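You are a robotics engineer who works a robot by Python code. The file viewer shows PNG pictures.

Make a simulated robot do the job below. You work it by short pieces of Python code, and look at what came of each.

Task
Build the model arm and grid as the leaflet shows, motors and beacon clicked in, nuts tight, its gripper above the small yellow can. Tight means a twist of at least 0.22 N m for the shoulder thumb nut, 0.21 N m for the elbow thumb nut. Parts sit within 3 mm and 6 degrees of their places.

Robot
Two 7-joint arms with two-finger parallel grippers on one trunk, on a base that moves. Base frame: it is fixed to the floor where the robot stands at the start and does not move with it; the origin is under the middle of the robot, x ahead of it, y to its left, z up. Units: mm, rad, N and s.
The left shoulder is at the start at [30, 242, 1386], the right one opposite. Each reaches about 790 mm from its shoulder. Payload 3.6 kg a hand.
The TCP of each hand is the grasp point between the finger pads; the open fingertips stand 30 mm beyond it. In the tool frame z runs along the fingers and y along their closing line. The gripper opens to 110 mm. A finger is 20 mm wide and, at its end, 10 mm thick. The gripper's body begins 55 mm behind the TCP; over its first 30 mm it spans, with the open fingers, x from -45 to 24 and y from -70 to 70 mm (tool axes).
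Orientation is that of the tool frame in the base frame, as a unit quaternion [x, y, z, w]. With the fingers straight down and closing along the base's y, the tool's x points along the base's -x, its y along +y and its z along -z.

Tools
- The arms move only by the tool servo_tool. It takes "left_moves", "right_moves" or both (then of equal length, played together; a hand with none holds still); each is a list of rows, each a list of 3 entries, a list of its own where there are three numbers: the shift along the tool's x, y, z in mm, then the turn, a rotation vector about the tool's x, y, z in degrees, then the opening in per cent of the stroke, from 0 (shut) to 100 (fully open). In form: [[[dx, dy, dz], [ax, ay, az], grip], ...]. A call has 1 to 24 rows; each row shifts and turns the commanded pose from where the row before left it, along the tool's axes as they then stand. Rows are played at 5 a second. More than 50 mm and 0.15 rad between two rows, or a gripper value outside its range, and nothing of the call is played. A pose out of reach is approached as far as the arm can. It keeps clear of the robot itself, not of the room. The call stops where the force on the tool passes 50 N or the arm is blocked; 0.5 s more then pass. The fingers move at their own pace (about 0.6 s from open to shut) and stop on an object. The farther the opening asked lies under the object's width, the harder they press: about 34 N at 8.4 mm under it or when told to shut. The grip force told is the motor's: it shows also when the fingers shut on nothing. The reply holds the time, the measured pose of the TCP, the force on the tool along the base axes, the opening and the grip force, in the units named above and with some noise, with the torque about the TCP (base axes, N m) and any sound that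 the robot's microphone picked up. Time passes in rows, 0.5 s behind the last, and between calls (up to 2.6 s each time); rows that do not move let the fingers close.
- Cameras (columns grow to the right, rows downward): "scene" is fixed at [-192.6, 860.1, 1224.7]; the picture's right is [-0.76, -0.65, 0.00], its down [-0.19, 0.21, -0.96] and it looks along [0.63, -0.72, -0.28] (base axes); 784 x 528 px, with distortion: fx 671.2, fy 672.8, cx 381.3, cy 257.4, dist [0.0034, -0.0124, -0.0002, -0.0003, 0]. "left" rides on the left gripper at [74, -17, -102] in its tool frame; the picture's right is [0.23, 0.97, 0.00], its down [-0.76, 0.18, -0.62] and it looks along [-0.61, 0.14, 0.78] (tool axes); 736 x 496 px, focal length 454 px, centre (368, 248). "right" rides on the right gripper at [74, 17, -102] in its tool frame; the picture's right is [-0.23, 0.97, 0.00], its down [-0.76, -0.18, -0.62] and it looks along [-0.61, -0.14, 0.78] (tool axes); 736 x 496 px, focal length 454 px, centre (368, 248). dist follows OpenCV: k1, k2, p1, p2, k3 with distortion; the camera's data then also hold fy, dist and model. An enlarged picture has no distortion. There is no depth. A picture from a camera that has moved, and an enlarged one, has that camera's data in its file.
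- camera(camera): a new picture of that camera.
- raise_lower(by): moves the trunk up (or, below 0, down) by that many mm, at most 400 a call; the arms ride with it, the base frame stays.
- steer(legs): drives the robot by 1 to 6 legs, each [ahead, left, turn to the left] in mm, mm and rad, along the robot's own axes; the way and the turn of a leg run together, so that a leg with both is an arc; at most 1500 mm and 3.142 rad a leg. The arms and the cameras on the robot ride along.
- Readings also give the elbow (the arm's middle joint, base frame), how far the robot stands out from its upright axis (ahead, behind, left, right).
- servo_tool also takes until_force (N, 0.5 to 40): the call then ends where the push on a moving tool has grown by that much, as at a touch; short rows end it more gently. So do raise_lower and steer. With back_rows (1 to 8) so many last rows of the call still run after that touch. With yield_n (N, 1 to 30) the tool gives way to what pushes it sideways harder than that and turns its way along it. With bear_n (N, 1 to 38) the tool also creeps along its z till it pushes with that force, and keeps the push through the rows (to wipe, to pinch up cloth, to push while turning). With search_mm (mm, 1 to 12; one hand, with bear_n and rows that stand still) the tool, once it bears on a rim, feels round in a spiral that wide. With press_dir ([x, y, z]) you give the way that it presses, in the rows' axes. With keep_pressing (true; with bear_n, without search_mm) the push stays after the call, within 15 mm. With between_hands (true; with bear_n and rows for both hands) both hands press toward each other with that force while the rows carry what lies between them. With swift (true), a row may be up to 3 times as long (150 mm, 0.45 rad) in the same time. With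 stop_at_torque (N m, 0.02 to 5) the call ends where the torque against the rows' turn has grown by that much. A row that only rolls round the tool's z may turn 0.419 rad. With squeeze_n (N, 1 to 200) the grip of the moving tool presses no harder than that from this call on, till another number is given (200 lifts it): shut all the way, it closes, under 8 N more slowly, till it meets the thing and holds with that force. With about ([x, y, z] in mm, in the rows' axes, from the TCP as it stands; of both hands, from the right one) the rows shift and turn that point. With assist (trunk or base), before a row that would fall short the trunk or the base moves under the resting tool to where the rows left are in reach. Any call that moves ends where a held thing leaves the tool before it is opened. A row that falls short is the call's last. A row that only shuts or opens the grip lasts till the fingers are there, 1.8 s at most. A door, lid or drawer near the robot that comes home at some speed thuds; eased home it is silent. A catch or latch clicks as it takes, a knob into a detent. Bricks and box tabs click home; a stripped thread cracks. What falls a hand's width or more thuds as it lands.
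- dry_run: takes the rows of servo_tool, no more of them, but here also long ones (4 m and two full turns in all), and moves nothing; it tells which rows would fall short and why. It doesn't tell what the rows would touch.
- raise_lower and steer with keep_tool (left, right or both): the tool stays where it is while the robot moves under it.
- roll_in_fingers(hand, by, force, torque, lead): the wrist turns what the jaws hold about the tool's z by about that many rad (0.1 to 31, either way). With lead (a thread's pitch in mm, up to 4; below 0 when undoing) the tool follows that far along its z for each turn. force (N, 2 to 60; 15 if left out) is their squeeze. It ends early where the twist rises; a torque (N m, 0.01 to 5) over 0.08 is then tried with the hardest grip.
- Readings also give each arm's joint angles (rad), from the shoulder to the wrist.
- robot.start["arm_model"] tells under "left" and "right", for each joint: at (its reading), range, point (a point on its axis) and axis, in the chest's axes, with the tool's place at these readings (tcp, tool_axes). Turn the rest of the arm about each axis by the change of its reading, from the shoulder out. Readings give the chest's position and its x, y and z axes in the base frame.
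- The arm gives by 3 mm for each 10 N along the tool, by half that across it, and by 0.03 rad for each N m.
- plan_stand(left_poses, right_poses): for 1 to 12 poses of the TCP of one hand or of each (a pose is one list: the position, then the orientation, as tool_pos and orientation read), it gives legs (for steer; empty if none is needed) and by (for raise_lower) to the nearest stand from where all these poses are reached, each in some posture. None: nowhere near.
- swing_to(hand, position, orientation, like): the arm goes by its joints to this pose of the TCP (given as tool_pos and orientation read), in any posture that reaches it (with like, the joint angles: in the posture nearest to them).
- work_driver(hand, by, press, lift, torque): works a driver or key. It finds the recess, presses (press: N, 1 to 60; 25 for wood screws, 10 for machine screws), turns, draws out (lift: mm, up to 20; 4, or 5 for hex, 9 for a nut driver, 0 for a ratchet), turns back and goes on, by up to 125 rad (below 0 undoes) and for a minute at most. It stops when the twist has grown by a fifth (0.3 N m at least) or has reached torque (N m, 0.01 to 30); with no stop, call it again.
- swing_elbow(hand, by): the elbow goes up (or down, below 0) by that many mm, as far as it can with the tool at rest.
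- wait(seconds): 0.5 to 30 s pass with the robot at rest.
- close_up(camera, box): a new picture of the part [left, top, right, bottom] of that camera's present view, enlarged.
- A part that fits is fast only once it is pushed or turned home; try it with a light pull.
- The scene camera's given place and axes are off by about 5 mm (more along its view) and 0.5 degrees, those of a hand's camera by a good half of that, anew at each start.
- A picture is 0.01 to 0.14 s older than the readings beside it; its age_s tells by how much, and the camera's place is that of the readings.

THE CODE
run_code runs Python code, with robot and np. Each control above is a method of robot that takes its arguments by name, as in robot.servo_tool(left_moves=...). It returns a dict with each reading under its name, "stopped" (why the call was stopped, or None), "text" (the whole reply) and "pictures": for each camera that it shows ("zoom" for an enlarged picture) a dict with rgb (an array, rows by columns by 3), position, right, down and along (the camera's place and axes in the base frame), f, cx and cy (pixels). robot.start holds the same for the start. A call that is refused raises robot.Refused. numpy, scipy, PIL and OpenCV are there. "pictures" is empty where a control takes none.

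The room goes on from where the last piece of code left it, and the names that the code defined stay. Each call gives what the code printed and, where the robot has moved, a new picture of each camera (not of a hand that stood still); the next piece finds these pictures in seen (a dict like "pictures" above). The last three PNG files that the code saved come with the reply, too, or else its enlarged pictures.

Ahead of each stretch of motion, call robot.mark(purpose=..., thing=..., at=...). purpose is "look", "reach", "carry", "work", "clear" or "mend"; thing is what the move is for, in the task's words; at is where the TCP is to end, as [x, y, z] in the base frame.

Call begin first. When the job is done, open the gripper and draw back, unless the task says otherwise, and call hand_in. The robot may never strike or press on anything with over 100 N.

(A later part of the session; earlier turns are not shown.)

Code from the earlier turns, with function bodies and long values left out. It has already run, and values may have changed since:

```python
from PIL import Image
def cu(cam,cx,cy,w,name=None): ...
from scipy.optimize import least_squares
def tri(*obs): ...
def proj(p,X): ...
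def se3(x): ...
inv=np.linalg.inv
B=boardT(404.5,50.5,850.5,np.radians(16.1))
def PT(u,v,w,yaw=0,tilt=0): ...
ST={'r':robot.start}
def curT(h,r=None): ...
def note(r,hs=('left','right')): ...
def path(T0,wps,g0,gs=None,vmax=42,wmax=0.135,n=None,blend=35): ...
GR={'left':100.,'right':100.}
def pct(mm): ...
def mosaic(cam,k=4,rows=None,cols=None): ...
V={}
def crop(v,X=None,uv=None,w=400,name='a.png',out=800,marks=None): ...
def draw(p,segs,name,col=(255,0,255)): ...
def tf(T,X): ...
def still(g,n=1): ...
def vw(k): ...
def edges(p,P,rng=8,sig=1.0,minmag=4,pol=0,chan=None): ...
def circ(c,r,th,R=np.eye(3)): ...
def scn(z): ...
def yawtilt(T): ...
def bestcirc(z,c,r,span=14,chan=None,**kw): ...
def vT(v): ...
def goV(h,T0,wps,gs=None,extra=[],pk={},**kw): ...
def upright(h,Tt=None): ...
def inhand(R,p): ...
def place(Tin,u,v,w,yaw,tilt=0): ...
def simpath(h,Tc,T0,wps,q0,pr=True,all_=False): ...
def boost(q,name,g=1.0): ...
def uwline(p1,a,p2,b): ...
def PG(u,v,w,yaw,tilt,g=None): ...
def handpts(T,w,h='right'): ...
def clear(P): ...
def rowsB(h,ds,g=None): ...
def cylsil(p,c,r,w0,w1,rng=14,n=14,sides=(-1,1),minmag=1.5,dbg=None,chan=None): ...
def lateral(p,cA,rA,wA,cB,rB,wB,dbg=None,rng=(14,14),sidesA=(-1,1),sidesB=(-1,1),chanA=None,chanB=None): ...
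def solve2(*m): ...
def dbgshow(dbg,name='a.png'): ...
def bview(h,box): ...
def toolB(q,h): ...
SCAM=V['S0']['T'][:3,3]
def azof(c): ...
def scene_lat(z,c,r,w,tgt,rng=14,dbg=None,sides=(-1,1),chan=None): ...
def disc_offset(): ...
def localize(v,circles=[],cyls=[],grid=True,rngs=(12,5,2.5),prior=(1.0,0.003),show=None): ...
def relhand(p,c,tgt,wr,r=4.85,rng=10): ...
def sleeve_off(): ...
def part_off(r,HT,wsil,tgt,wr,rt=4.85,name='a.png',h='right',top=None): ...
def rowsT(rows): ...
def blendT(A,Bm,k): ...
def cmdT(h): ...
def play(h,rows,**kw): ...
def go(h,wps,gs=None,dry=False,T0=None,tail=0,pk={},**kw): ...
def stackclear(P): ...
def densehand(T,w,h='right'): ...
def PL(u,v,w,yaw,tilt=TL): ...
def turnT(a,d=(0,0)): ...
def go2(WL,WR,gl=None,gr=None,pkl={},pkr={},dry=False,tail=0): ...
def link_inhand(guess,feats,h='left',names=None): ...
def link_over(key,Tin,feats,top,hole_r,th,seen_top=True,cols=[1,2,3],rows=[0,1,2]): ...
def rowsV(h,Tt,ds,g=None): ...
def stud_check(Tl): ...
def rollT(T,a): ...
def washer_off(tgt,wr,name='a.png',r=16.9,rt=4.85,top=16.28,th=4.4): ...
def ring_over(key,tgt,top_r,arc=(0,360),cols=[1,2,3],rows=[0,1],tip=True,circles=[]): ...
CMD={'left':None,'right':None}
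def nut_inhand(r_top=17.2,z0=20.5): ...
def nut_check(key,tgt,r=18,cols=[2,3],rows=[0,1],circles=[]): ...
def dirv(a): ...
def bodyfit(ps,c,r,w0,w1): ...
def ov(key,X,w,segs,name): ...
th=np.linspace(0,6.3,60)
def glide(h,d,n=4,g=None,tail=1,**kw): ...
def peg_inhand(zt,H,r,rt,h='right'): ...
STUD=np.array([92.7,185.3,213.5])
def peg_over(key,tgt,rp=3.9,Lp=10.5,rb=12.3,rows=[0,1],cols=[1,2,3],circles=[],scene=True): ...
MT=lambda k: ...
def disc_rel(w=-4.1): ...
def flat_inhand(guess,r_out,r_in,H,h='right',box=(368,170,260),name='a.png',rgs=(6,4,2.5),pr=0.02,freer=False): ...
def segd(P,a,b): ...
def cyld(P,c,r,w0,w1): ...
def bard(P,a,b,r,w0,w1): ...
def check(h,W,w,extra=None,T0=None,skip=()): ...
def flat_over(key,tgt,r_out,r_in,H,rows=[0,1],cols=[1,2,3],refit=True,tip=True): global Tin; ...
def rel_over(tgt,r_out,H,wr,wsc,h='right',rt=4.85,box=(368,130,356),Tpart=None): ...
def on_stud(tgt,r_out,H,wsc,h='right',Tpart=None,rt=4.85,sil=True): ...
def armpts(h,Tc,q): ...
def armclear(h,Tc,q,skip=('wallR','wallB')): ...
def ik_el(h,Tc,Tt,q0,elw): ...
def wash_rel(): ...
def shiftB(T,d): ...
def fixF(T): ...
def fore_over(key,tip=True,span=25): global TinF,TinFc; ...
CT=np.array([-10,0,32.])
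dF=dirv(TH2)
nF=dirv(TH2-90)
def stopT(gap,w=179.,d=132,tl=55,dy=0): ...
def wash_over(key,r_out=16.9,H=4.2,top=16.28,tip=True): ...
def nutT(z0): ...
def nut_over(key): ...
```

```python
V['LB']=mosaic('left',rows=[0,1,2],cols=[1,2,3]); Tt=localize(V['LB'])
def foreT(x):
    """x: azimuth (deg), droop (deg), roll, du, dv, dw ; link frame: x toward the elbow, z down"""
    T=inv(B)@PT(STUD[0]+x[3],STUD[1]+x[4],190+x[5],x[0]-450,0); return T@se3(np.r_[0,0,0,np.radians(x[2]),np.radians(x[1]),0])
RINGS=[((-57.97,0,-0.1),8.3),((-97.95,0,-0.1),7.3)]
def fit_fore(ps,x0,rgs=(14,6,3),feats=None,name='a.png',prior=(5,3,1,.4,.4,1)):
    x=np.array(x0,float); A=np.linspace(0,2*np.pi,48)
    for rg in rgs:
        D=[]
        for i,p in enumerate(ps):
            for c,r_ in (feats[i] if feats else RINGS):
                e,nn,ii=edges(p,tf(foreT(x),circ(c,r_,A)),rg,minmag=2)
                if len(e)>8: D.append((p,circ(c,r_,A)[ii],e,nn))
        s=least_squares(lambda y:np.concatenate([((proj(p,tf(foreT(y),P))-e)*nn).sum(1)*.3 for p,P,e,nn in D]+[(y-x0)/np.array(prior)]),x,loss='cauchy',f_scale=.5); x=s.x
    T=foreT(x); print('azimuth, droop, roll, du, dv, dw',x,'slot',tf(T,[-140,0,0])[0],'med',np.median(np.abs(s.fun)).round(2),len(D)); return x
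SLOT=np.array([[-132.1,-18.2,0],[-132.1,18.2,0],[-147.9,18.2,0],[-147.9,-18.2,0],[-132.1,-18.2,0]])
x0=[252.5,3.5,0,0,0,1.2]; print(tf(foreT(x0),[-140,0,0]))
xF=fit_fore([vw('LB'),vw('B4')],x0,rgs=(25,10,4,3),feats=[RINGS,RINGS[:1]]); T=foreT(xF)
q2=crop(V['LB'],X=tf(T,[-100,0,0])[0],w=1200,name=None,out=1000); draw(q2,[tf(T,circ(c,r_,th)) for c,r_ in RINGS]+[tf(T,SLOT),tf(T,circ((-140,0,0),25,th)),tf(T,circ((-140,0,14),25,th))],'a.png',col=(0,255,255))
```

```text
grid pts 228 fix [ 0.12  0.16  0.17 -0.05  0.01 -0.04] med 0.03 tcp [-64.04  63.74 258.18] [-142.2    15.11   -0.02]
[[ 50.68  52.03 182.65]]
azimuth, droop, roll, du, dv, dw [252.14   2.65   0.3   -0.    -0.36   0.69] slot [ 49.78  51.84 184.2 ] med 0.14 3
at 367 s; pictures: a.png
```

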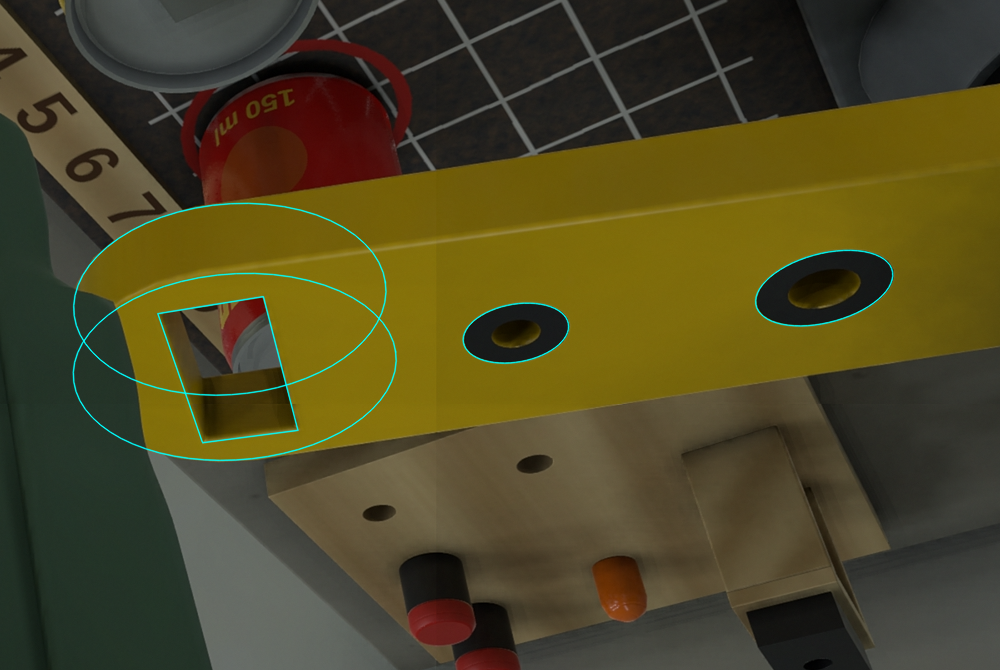

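```python
def end_lat(wt,name='b.png'):
    c=np.r_[STUD[:2]+140*dF,wt]; uv=proj(vw('S0'),c-[0,0,7])/4; z=scn(cu('scene',uv[0],uv[1],88)); dbg=[]
    a,_=cylsil(z,c,25,wt-11,wt-3,rng=14,dbg=dbg,sides=(-1,)); b=azof(c); L_=np.linalg.norm(c[:2]-SCAM[:2]); n_=np.array([-np.sin(b),np.cos(b)])
    off=L_*(a-b); draw(z,[circ(c,25,th),circ(c-[0,0,14],25,th)],name,col=(0,255,255)); return off,n_
off,n_=end_lat(184.2); pred=n_@(np.array([49.78,51.84])-(STUD[:2]+140*dF)); EB=off-pred; print(off,pred,EB,n_@(-nF))
WL=[stopT(24,192),stopT(4.5,180.5)]; check('left',WL,4)
a,_=path(cmdT('left'),WL,0); print([round(np.linalg.norm(densehand(x,10,'left')[:,None]-densehand(curT('right'),30)[None],axis=2).min()) for x in a])
d_=go('left',WL,dry=True); assert 'every row' in d_['text']
robot.mark(purpose='reach',thing='forearm link (steady it for the elbow thumb nut)',at=WL[-1][:3,3].tolist())
r=go('left',WL,[pct(6),pct(2)],tail=1)
V['LC']=mosaic('left',rows=[0,1,2]); Tt=localize(V['LC']); c=tf(Tt,CT)[0]; print('tip',c,'along',(c[:2]-STUD[:2])@dF,'gap to target side',(c[:2]-STUD[:2])@nF-24.66)
off,n_=end_lat(184.2); print('slot toward +u by',(off-EB)/(n_@(-nF)))
```

```text
0.055648114817915775 0.6018174127587951 -0.5461692979408793 -0.632894392370631
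left {'fore': 6}
[71, 65, 61, 57, 54, 52, 52, 52, 50]
9 rows; every row is in reach
t 369.0 stopped: None
 left uvw [ -6.5   75.97 191.16] ytr [-107.08   54.8    -0.39] F [0.6, 0.8, -0.8] M [0.01, 0.01, 0.01] w 0.2 gf 25.4 
    elbow [-415.   14.  250.] q [0.941, 0.374, -1.225, 1.916, 1.881, -1.215, -0.372]
   left joints allow a turn about the tool's z of : [2.793, -4.363]
    vs commanded [ 0.16 -1.93 -1.09  0.18  0.2  -0.15]
grid pts 33 fix [-0.25 -1.01  0.82  0.03 -0.04 -0.14] med 0.04 tcp [ -5.71  77.51 192.15] [-107.19   54.89   -0.43]
tip [ 24.73  67.84 181.93] along 132.37955700719664 gap to target side 5.204808697644218
slot toward +u by -0.8373905618709465
at 369 s; pictures: scene, left, b.png
```

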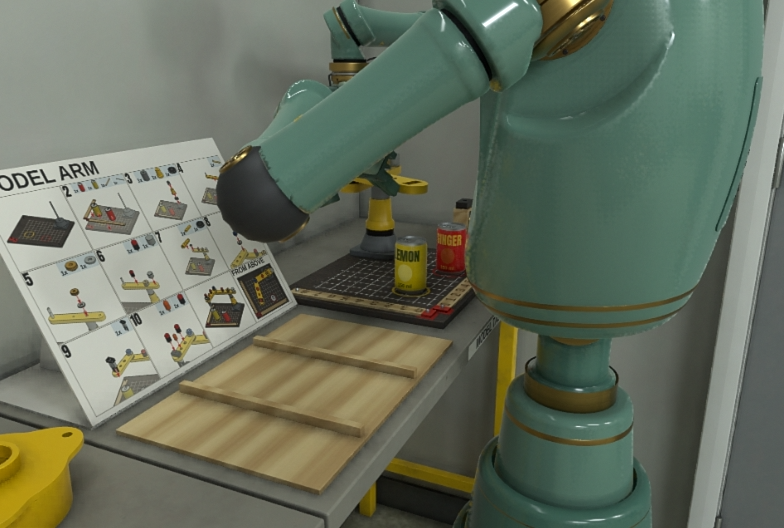

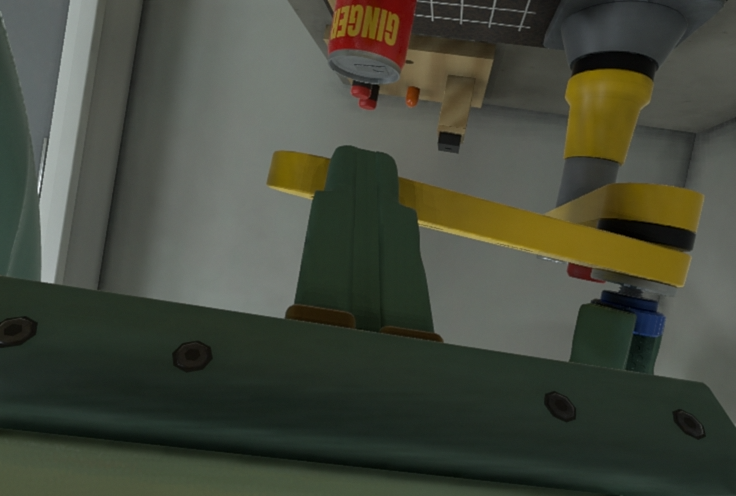

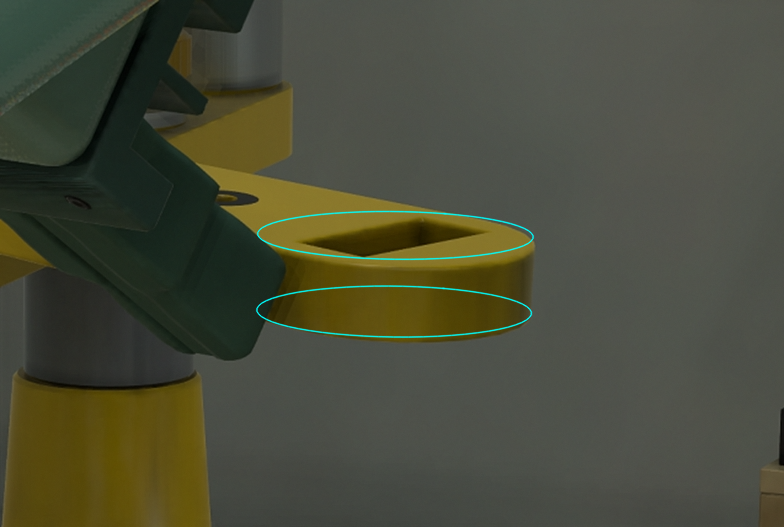

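```python
robot.mark(purpose='work',thing='forearm link (set its angle over the yellow can)',at=stopT(0,180.5)[:3,3].tolist())
dv=np.r_[-nF*4.8,-1.3]
r=play('left',rowsB('left',[dv*.35,dv*.3,dv*.2,dv*.15])+still(GR['left'],2))
V['LD']=mosaic('left',rows=[0],cols=[1,2,3]); Tt=localize(V['LD']); c=tf(Tt,CT)[0]; print('tip',c,'gap to target side',(c[:2]-STUD[:2])@nF-24.66)
off,n_=end_lat(184.2); print('slot toward +u by',(off-EB)/(n_@(-nF)))
```

```text
t 370.2 stopped: None
 left uvw [ -2.18  74.32 191.86] ytr [-107.4    54.73   -0.14] F [0.7, -0.4, 0.2] M [0.0, 0.02, -0.01] w 0.2 gf 25.4 
    elbow [-415.   14.  248.] q [0.942, 0.363, -1.23, 1.916, 1.868, -1.211, -0.363]
   left_mean force : [0.09, -0.36, 0.13]
   right_mean force : [0.66, 1.17, -1.38]
   left joints allow a turn about the tool's z of : [2.793, -4.363]
    vs commanded [-1.39 -1.75 -2.12  0.14  0.22  0.07]
grid pts 31 fix [-0.54  0.24  0.14 -0.07 -0.04 -0.05] med 0.03 tcp [ -1.44  75.8  191.59] [-107.32   54.84   -0.29]
tip [ 28.98  66.15 181.34] gap to target side 0.6344556881378978
slot toward +u by -0.7870681502835252
at 370 s; pictures: scene, left, b.png
```

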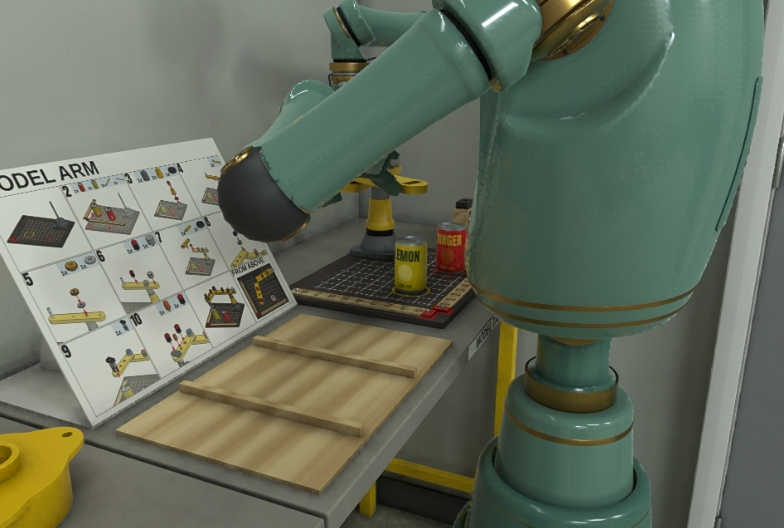

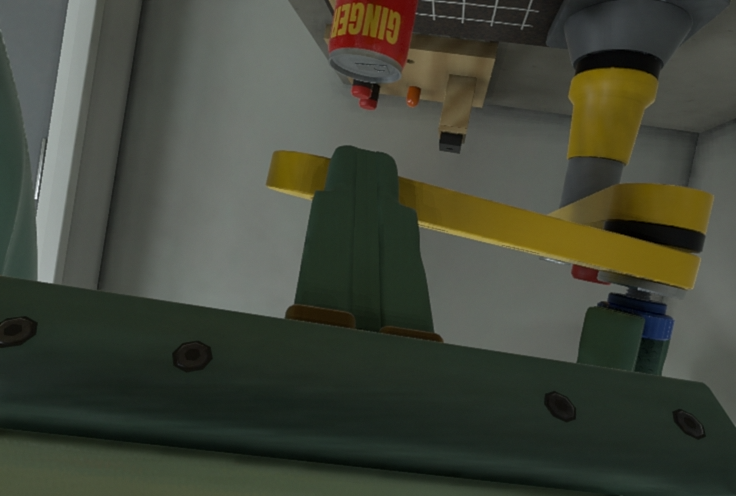

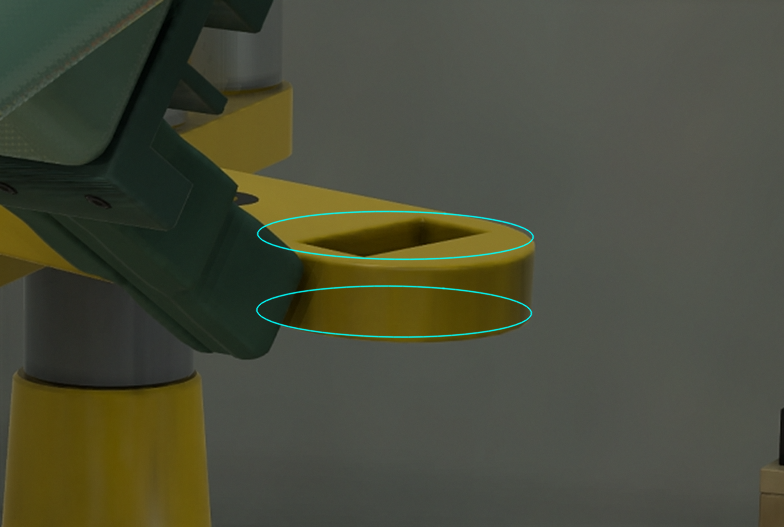

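```python
dv=np.r_[-nF*1.5,-0.3]
r=play('left',rowsB('left',[dv*.5,dv*.5])+still(GR['left'],2))
V['LD']=mosaic('left',rows=[0],cols=[1,2,3]); Tt=localize(V['LD']); c=tf(Tt,CT)[0]; print('tip',c,'gap to target side',(c[:2]-STUD[:2])@nF-24.66)
off,n_=end_lat(184.2); print('slot toward +u by',(off-EB)/(n_@(-nF)))
```

```text
t 371.1 stopped: None
 left uvw [  0.06  74.51 189.96] ytr [-107.4    54.73   -0.14] F [-0.6, 0.3, 0.1] M [-0.05, 0.01, -0.03] w 0.2 gf 25.6 
    elbow [-413.   14.  248.] q [0.941, 0.358, -1.232, 1.911, 1.864, -1.21, -0.363]
   left_mean force : [-0.2, 0.26, -0.06]
   right_mean force : [0.8, 1.59, -1.64]
   left joints allow a turn about the tool's z of : [2.793, -4.363]
    vs commanded [-0.06 -0.46 -0.19  0.1   0.17  0.05]
grid pts 31 fix [ 0.01 -0.27 -1.75  0.03  0.02 -0.04] med 0.02 tcp [  0.29  75.32 191.11] [-107.22   54.76   -0.31]
tip [ 30.72  65.71 180.82] gap to target side -1.1488264218368691
slot toward +u by 0.07780164892135767
at 371 s; pictures: scene, b.png
```

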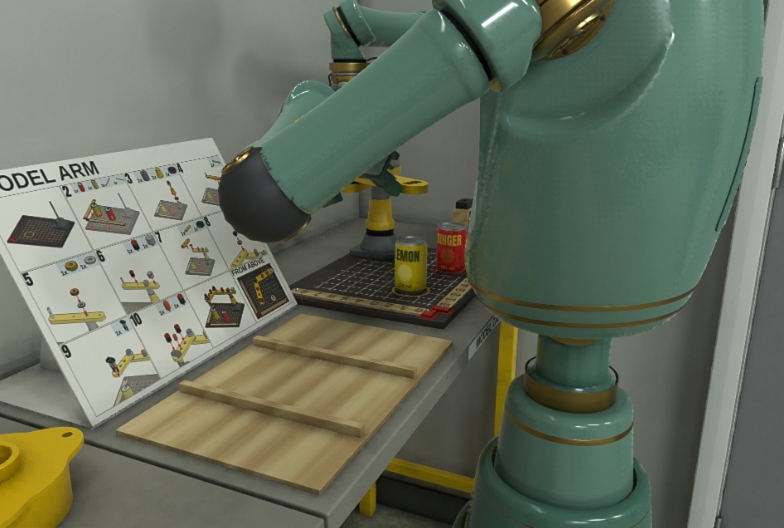

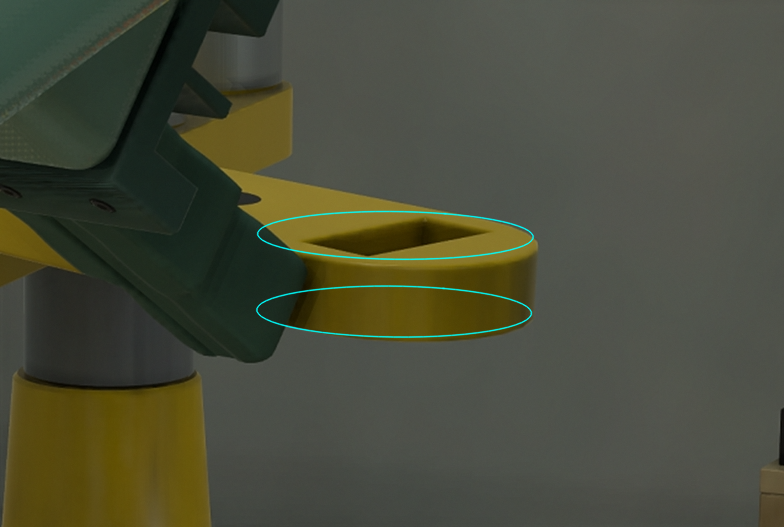

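```python
robot.mark(purpose='work',thing='elbow thumb nut',at=(curT('right')[:3,3]-[0,0,4.5]).tolist())
r=robot.roll_in_fingers(hand='right',by=17.3,force=15,torque=0.3,lead=1.5); CMD['right']=None; note(r)
cu('left',630,275,150,'a.png')
off,n_=end_lat(187); print('slot toward +u by',(off-EB)/(n_@(-nF)))
```

```text
t 427.7 stopped: None
 left uvw [  0.82  75.75 190.46] ytr [-107.4    54.73   -0.14] F [-1.2, 0.1, -0.8] M [-0.02, 0.0, 0.0] w 0.2 gf 25.8 
    elbow [-412.   17.  248.] q [0.942, 0.356, -1.232, 1.911, 1.866, -1.21, -0.361]
 right uvw [ 91.78 185.3  231.83] ytr [-51.92   0.13  -0.4 ] F [-0.7, 0.9, -0.1] M [0.0, -0.02, 0.0] w 43.9 gf 0.0 
    elbow [345.  80. 505.] q [1.99, 0.754, -2.04, 2.033, 2.145, -1.51, 2.634]
   left_mean force : [-0.31, 0.11, -0.17]
   right_mean force : [-0.02, 0.23, -0.58]
   fingers rolled : 17.296
   strokes : 7
slot toward +u by 0.8029647205943283
at 428 s; pictures: scene, right, a.png, b.png
```

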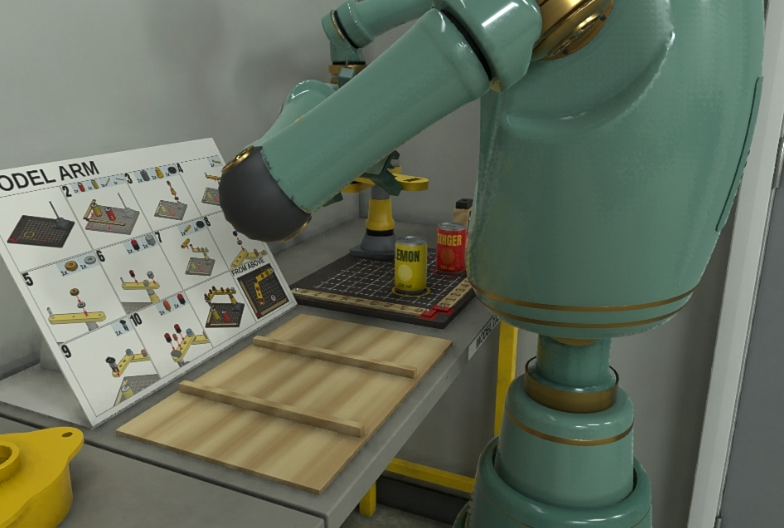

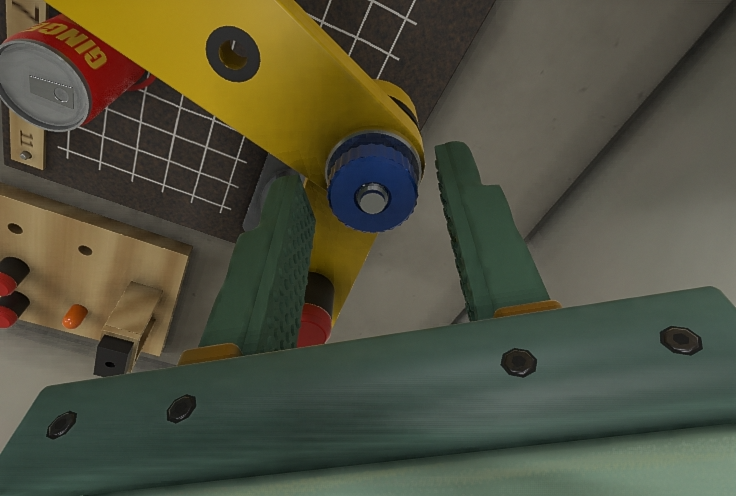

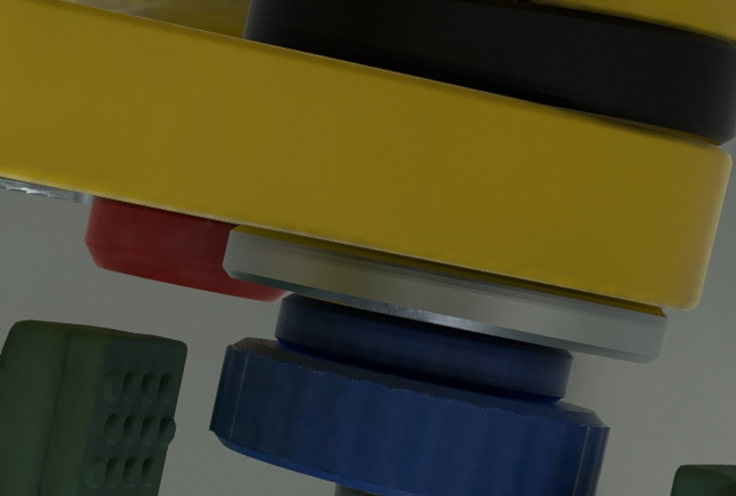

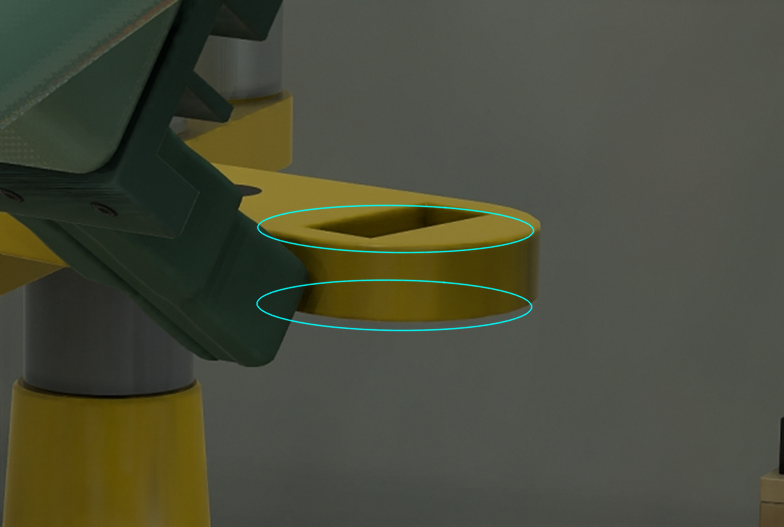

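```python
V['B5']=mosaic('right',rows=[0,1,2]); Tt=localize(V['B5']); q=vw('B5')
print('stud top',bestcirc(q,STUD,3.97,span=20,fixr=True,minmag=5)); f,g=nutT(21.6)
r=play('right',[[[0,0,0],[0,0,a_],pct(37)] for a_ in (-12,-22,-23,-23,-20,-10)]+still(pct(37),1))
f,g=nutT(21.6)
```

```text
grid pts 123 fix [-0.03  0.35 -0.76  0.01 -0.03  0.01] med 0.02 tcp [ 92.43 185.4  232.07] [-51.89   0.2   -0.44]
stud top (array([ 92.52, 185.47, 213.5 ]), 3.97, np.float64(0.252445291164541), 71)
hole (array([-1.01, -0.41, 22.3 ]), np.float64(5.43850545803543), np.float64(0.5095028601683422)) top (array([-0.57, -0.19, 21.6 ]), np.float64(13.775962339922048), np.float64(0.8000801833622646))
t 429.3 stopped: None
 right uvw [ 91.53 186.62 230.13] ytr [58.4  -0.54  0.01] F [-0.3, 0.1, 0.8] M [0.0, 0.01, 0.0] w 36.8 gf 0.1 
    elbow [359.  80. 455.] q [1.747, 0.81, -1.742, 2.028, 2.143, -1.763, 0.824]
   right joints allow a turn about the tool's z of : [2.618, -4.363]
    vs commanded [-0.92 -0.99  1.69  0.02  0.11 -0.31]
hole (array([-0.58,  0.32, 22.3 ]), np.float64(5.405750058917979), np.float64(0.3934020371791327)) top (array([-0.01,  0.37, 21.6 ]), np.float64(13.772572849603288), np.float64(0.8448202937044242))
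at 429 s; pictures: scene, right, a.png
```

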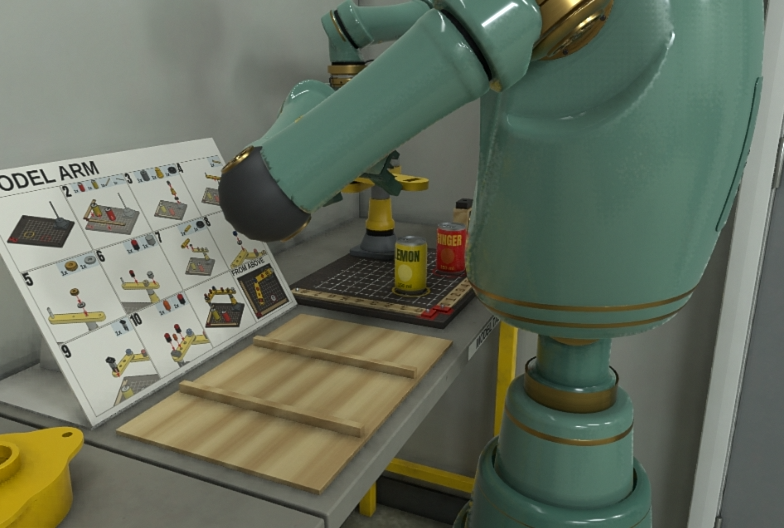

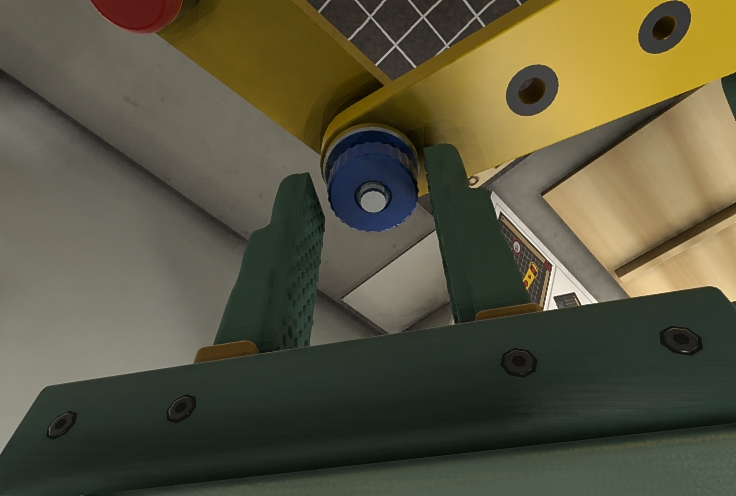

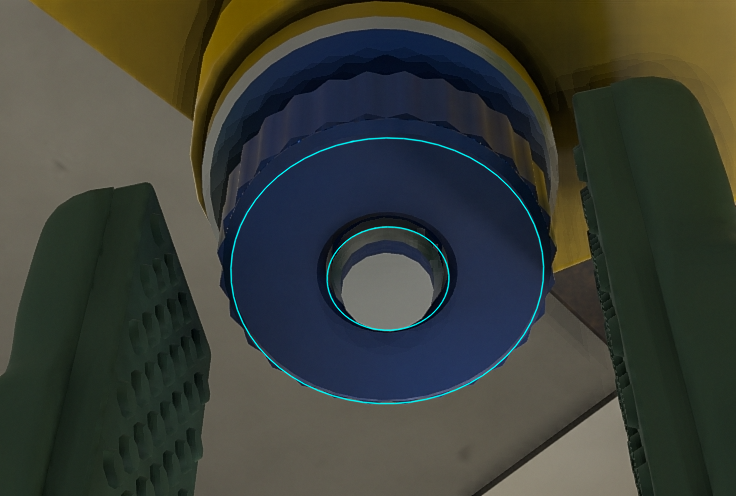

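```python
r=play('right',still(pct(17),1))
for i in range(3):
    r=robot.servo_tool(right_moves=[[[0,0,0.01],[0,0,2.5],pct(17)]]*14,stop_at_torque=0.24 if i==0 else max(0.05,0.26-r['right_wrist_torque'][2])); ST['r']=r
    print(i,r['clock'],r['stopped'],'M',r['right_wrist_torque'],'F',r['right_force'],'FL',r['left_force'],'yaw',yawtilt(curT('right')),r.get('heard'))
    if r['stopped'] or np.hypot(*r['right_force'][:2])>6: break
CMD['right']=None
cu('left',630,275,150,'a.png')
off,n_=end_lat(189); print('slot toward +u by',(off-EB)/(n_@(-nF)))
```

```text
t 429.9 stopped: None
 right uvw [ 91.04 186.35 230.33] ytr [58.4  -0.56  0.17] F [-0.4, -0.9, 0.2] M [-0.02, 0.04, 0.0] w 27.5 gf 33.8 
    elbow [356.  82. 453.] q [1.749, 0.808, -1.744, 2.026, 2.143, -1.763, 0.827]
   left_mean force : [0.08, 0.2, 0.0]
   right_mean force : [-0.44, -0.75, 0.49]
   right joints allow a turn about the tool's z of : [2.618, -4.363]
    vs commanded [-0.96 -0.25  1.07 -0.15  0.11 -0.24]
0 433.1 None M [0.22, 0.09, 0.01] F [0.4, 2.1, 0.7] FL [-0.2, -0.3, 0.6] yaw [23.49 -0.45 -0.29] None
1 436.2 None M [-0.01, -0.04, 0.05] F [2.9, 4.2, 0.3] FL [0.2, -0.4, 0.6] yaw [-11.68  -0.    -0.31] None
2 441.2 None M [-0.02, -0.1, 0.25] F [0.7, -1.5, 0.3] FL [0.4, 0.9, 0.0] yaw [-46.52   0.36  -0.46] None
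slot toward +u by 0.5451956202518002
at 441 s; pictures: scene, right, a.png, b.png
```

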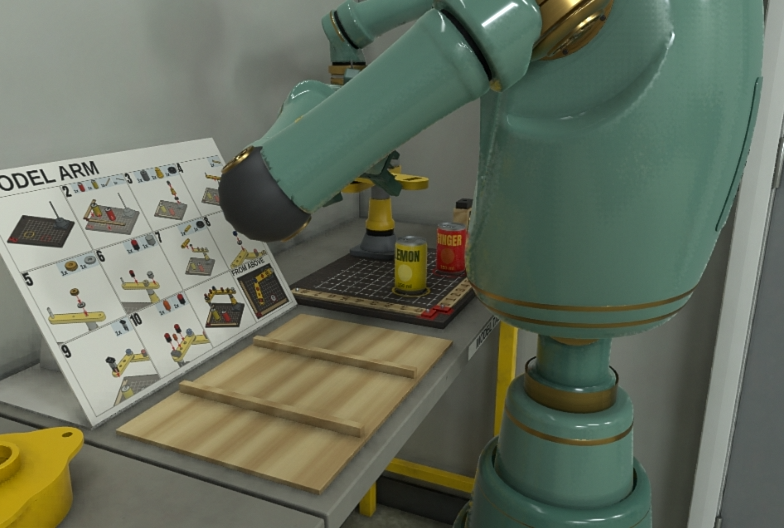

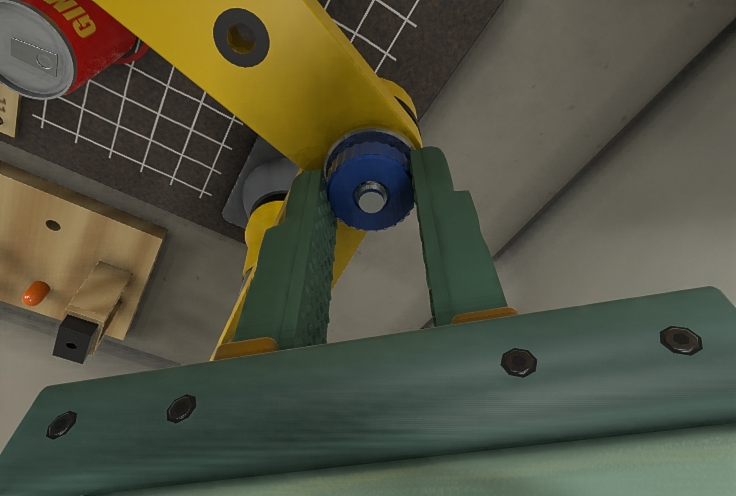

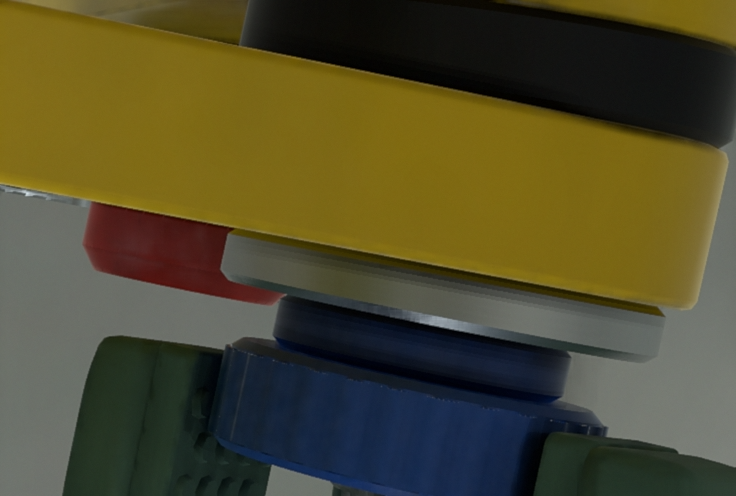

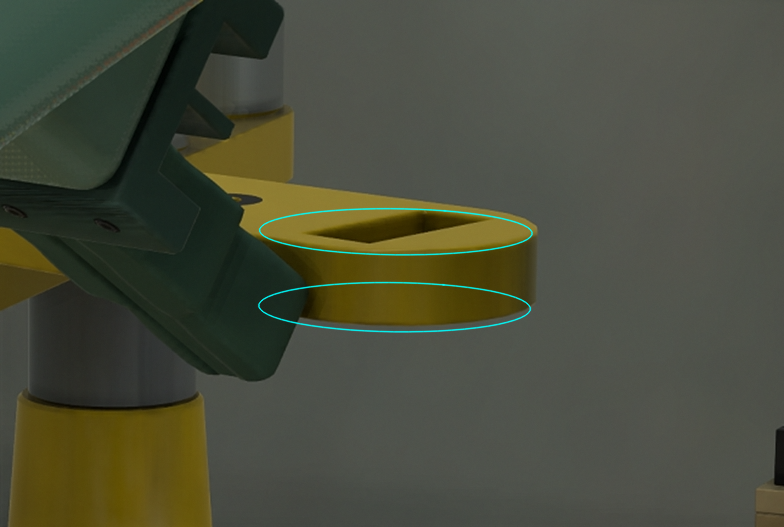

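```python
for i in range(7):
    r=robot.servo_tool(right_moves=[[[0,0,0],[0,0,0.85],pct(17)]]*3,stop_at_torque=0.2); ST['r']=r
    print(i,r['clock'],r['stopped'],'M',r['right_wrist_torque'],'F',r['right_force'],'FL',r['left_force'],'yaw',yawtilt(curT('right')),'q7',r['right_joint angles'][6],'w',r['right_gripper_width'],r.get('heard'))
    if r['stopped'] or r['right_wrist_torque'][2]>0.34 or np.hypot(*r['right_force'][:2])>6: break
CMD['right']=None
cu('right',368,190,200,'a.png')
off,n_=end_lat(190); print('slot toward +u by',(off-EB)/(n_@(-nF)))
```

```text
0 442.1 None M [0.02, -0.04, 0.28] F [0.5, -3.7, 0.0] FL [0.2, 1.7, -0.7] yaw [-48.8    0.37  -0.45] q7 2.581 w 27.5 None
1 442.9 None M [0.02, -0.07, 0.31] F [0.5, -3.2, 0.0] FL [0.4, 1.2, -0.4] yaw [-51.3    0.41  -0.55] q7 2.621 w 27.5 None
2 443.7 None M [0.01, -0.01, 0.34] F [-0.8, -0.9, 0.3] FL [0.4, 2.0, -0.2] yaw [-53.62   0.38  -0.44] q7 2.656 w 27.5 None
3 445.4 None M [0.02, 0.08, 0.27] F [2.0, 4.0, 1.0] FL [0.5, -0.4, -0.1] yaw [-56.52   0.14  -0.4 ] q7 2.702 w 27.5 None
4 446.5 None M [0.09, -0.05, 0.31] F [1.6, 3.6, -0.5] FL [0.3, 1.0, 0.0] yaw [-58.84   0.38  -0.06] q7 2.742 w 27.7 None
5 447.3 None M [0.04, -0.07, 0.26] F [2.4, -0.5, 0.1] FL [0.7, 1.8, 0.6] yaw [-61.6    0.4   -0.67] q7 2.784 w 27.8 None
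6 448.2 None M [0.02, -0.04, 0.26] F [2.3, 0.4, 0.2] FL [0.9, 1.8, 0.0] yaw [-64.18   0.27  -0.34] q7 2.827 w 27.7 None
slot toward +u by 0.02305679320365117
at 448 s; pictures: scene, right, a.png, b.png
```

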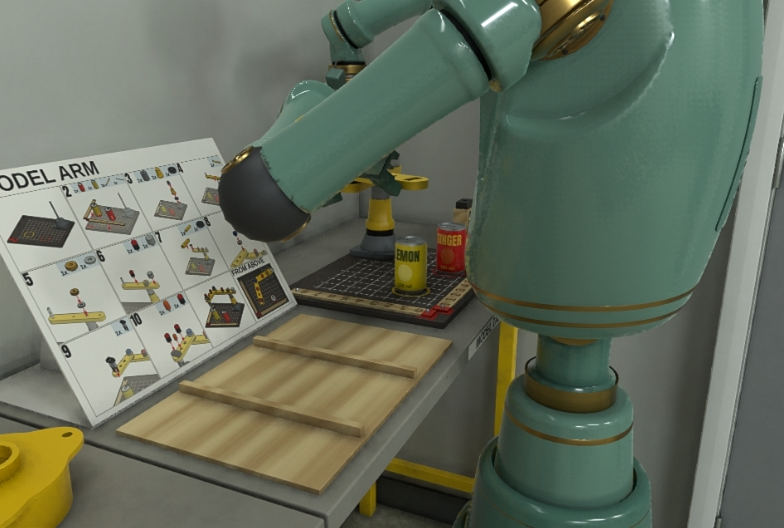

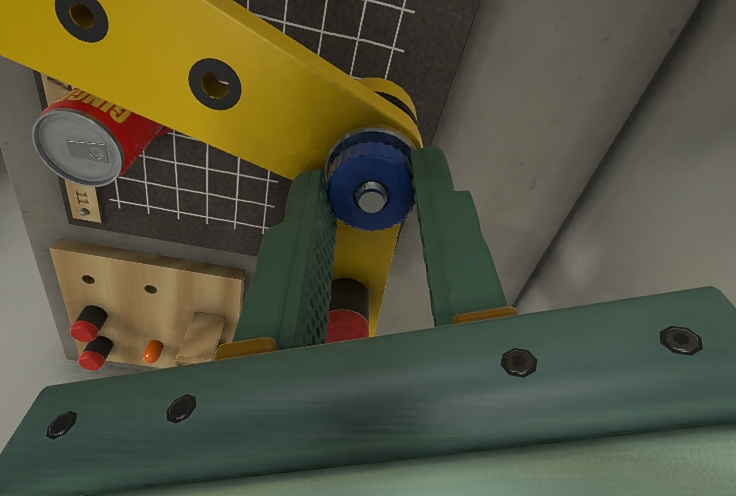

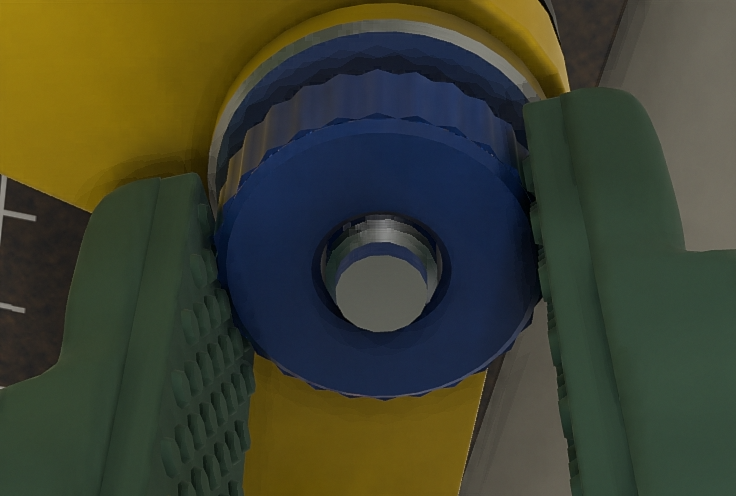

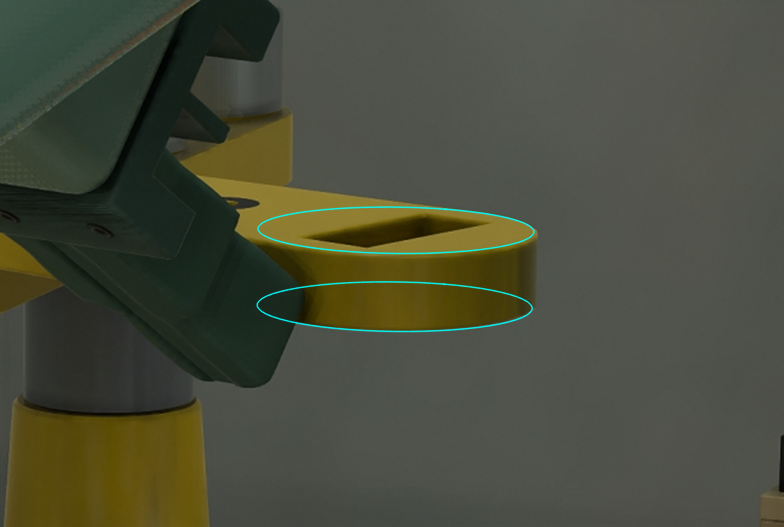

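```python
V['B6']=mosaic('right',rows=[0,1,2],cols=[0,1,2]); Tt=localize(V['B6'])
xF=fit_fore([vw('B6')],[252.6,0,0,0,0,0],rgs=(14,6,3),prior=(5,.5,.3,.3,.3,.3)); print('stud top',bestcirc(vw('B6'),STUD,3.97,span=20,fixr=True,minmag=5))
gp=np.array([432,82,55.])
qs=[crop(V[k],X=gp,w=w_,name=None,out=600) for k,w_ in (('B5',520),('LB',520),('LC',480),('R1',560),('R0',480),('C1',1100))]
Image.fromarray(np.vstack([np.hstack([q_['rgb'] for q_ in qs[:3]]),np.hstack([q_['rgb'] for q_ in qs[3:]])])).save('a.png')
```

```text
grid pts 119 fix [-1.48  1.09  0.03 -0.16  0.18 -0.21] med 0.02 tcp [ 92.98 185.89 231.83] [-64.06   0.33  -0.48]
azimuth, droop, roll, du, dv, dw [252.88   0.02  -0.07   0.     0.41   0.  ] slot [ 51.49  51.91 189.95] med 0.1 2
stud top (array([ 92.64, 185.51, 213.5 ]), 3.97, np.float64(0.2545845101064773), 68)
at 448 s; pictures: a.png
```

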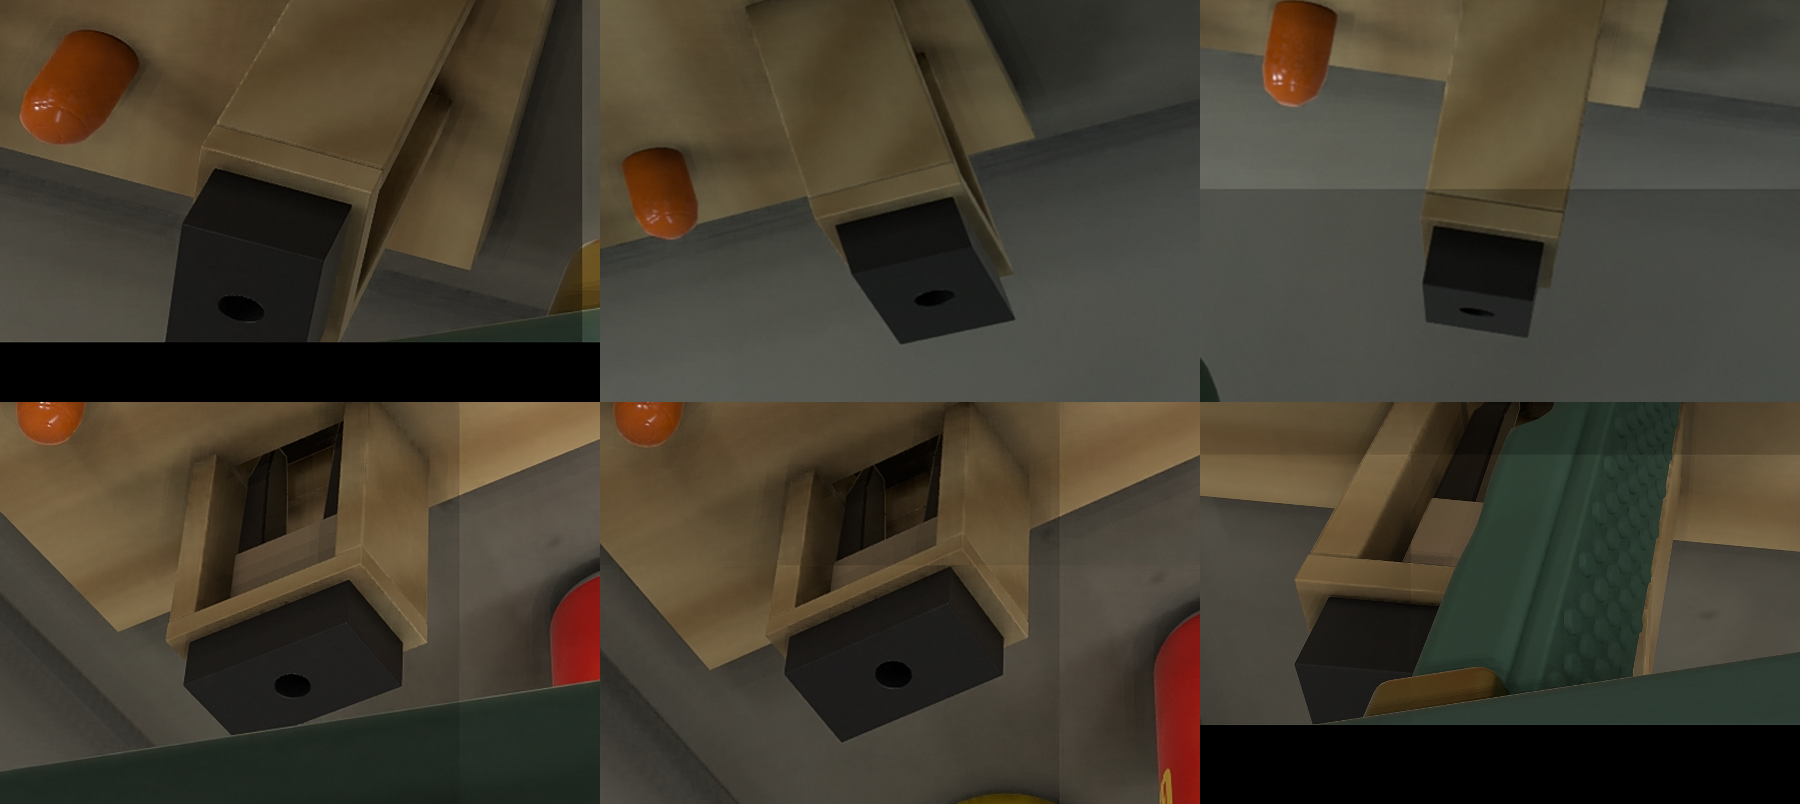

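```python
def tr(*obs): 
    X,e=tri(*[(qs[i],x-600*(i%3),y-402*(i//3)) for i,x,y in obs]); return X.round(2),e.round(2)
print('hole',tr((0,240,308),(1,934,297),(2,1477,312),(3,292,685),(4,893,675)))
print('top -u-v',tr((0,183,225),(1,851,274),(2,1423,286),(3,347,623),(4,949,604)))
print('top -u+v',tr((0,324,260),(1,973,246),(2,1534,301),(3,402,685),(4,1003,674)))
print('top +u-v',tr((1,901,344),(2,1426,322),(3,184,685),(4,785,675),(5,1295,663)))
print('top +u+v',tr((1,1015,319),(2,1528,337),(4,841,742)))
print('bot -u-v',tr((0,215,169),(1,836,225),(2,1433,227),(3,349,581),(4,950,567)))
print('bot +u-v',tr((3,188,641),(4,789,637),(5,1330,598)))
print('shank low +u-v',tr((3,235,554),(5,1437,498)))
q_=crop(V['R1'],X=np.array([432,78,20.]),w=260,name='a.png',out=900); cu('scene',160,335,60,'b.png');
```

```text
hole (array([432.07,  81.71,  81.94]), array([0.12, 0.14, 0.11, 0.13, 0.22]))
top -u-v (array([409.04,  69.12,  82.19]), array([0.21, 0.4 , 0.29, 0.11, 0.11]))
top -u+v (array([409.19,  94.8 ,  81.75]), array([0.01, 0.2 , 0.2 , 0.21, 0.18]))
top +u-v (array([454.78,  69.04,  81.99]), array([0.16, 0.24, 0.15, 0.28, 0.25]))
top +u+v (array([455.  ,  94.64,  81.76]), array([0.08, 0.07, 0.02]))
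bot -u-v (array([409.25,  69.06,  68.53]), array([0.12, 0.22, 0.33, 0.12, 0.04]))
bot +u-v (array([454.52,  68.33,  68.94]), array([0.34, 0.21, 0.15]))
shank low +u-v (array([446.67,  72.22,  39.38]), array([0.01, 0.01]))
at 448 s; pictures: a.png, b.png
```

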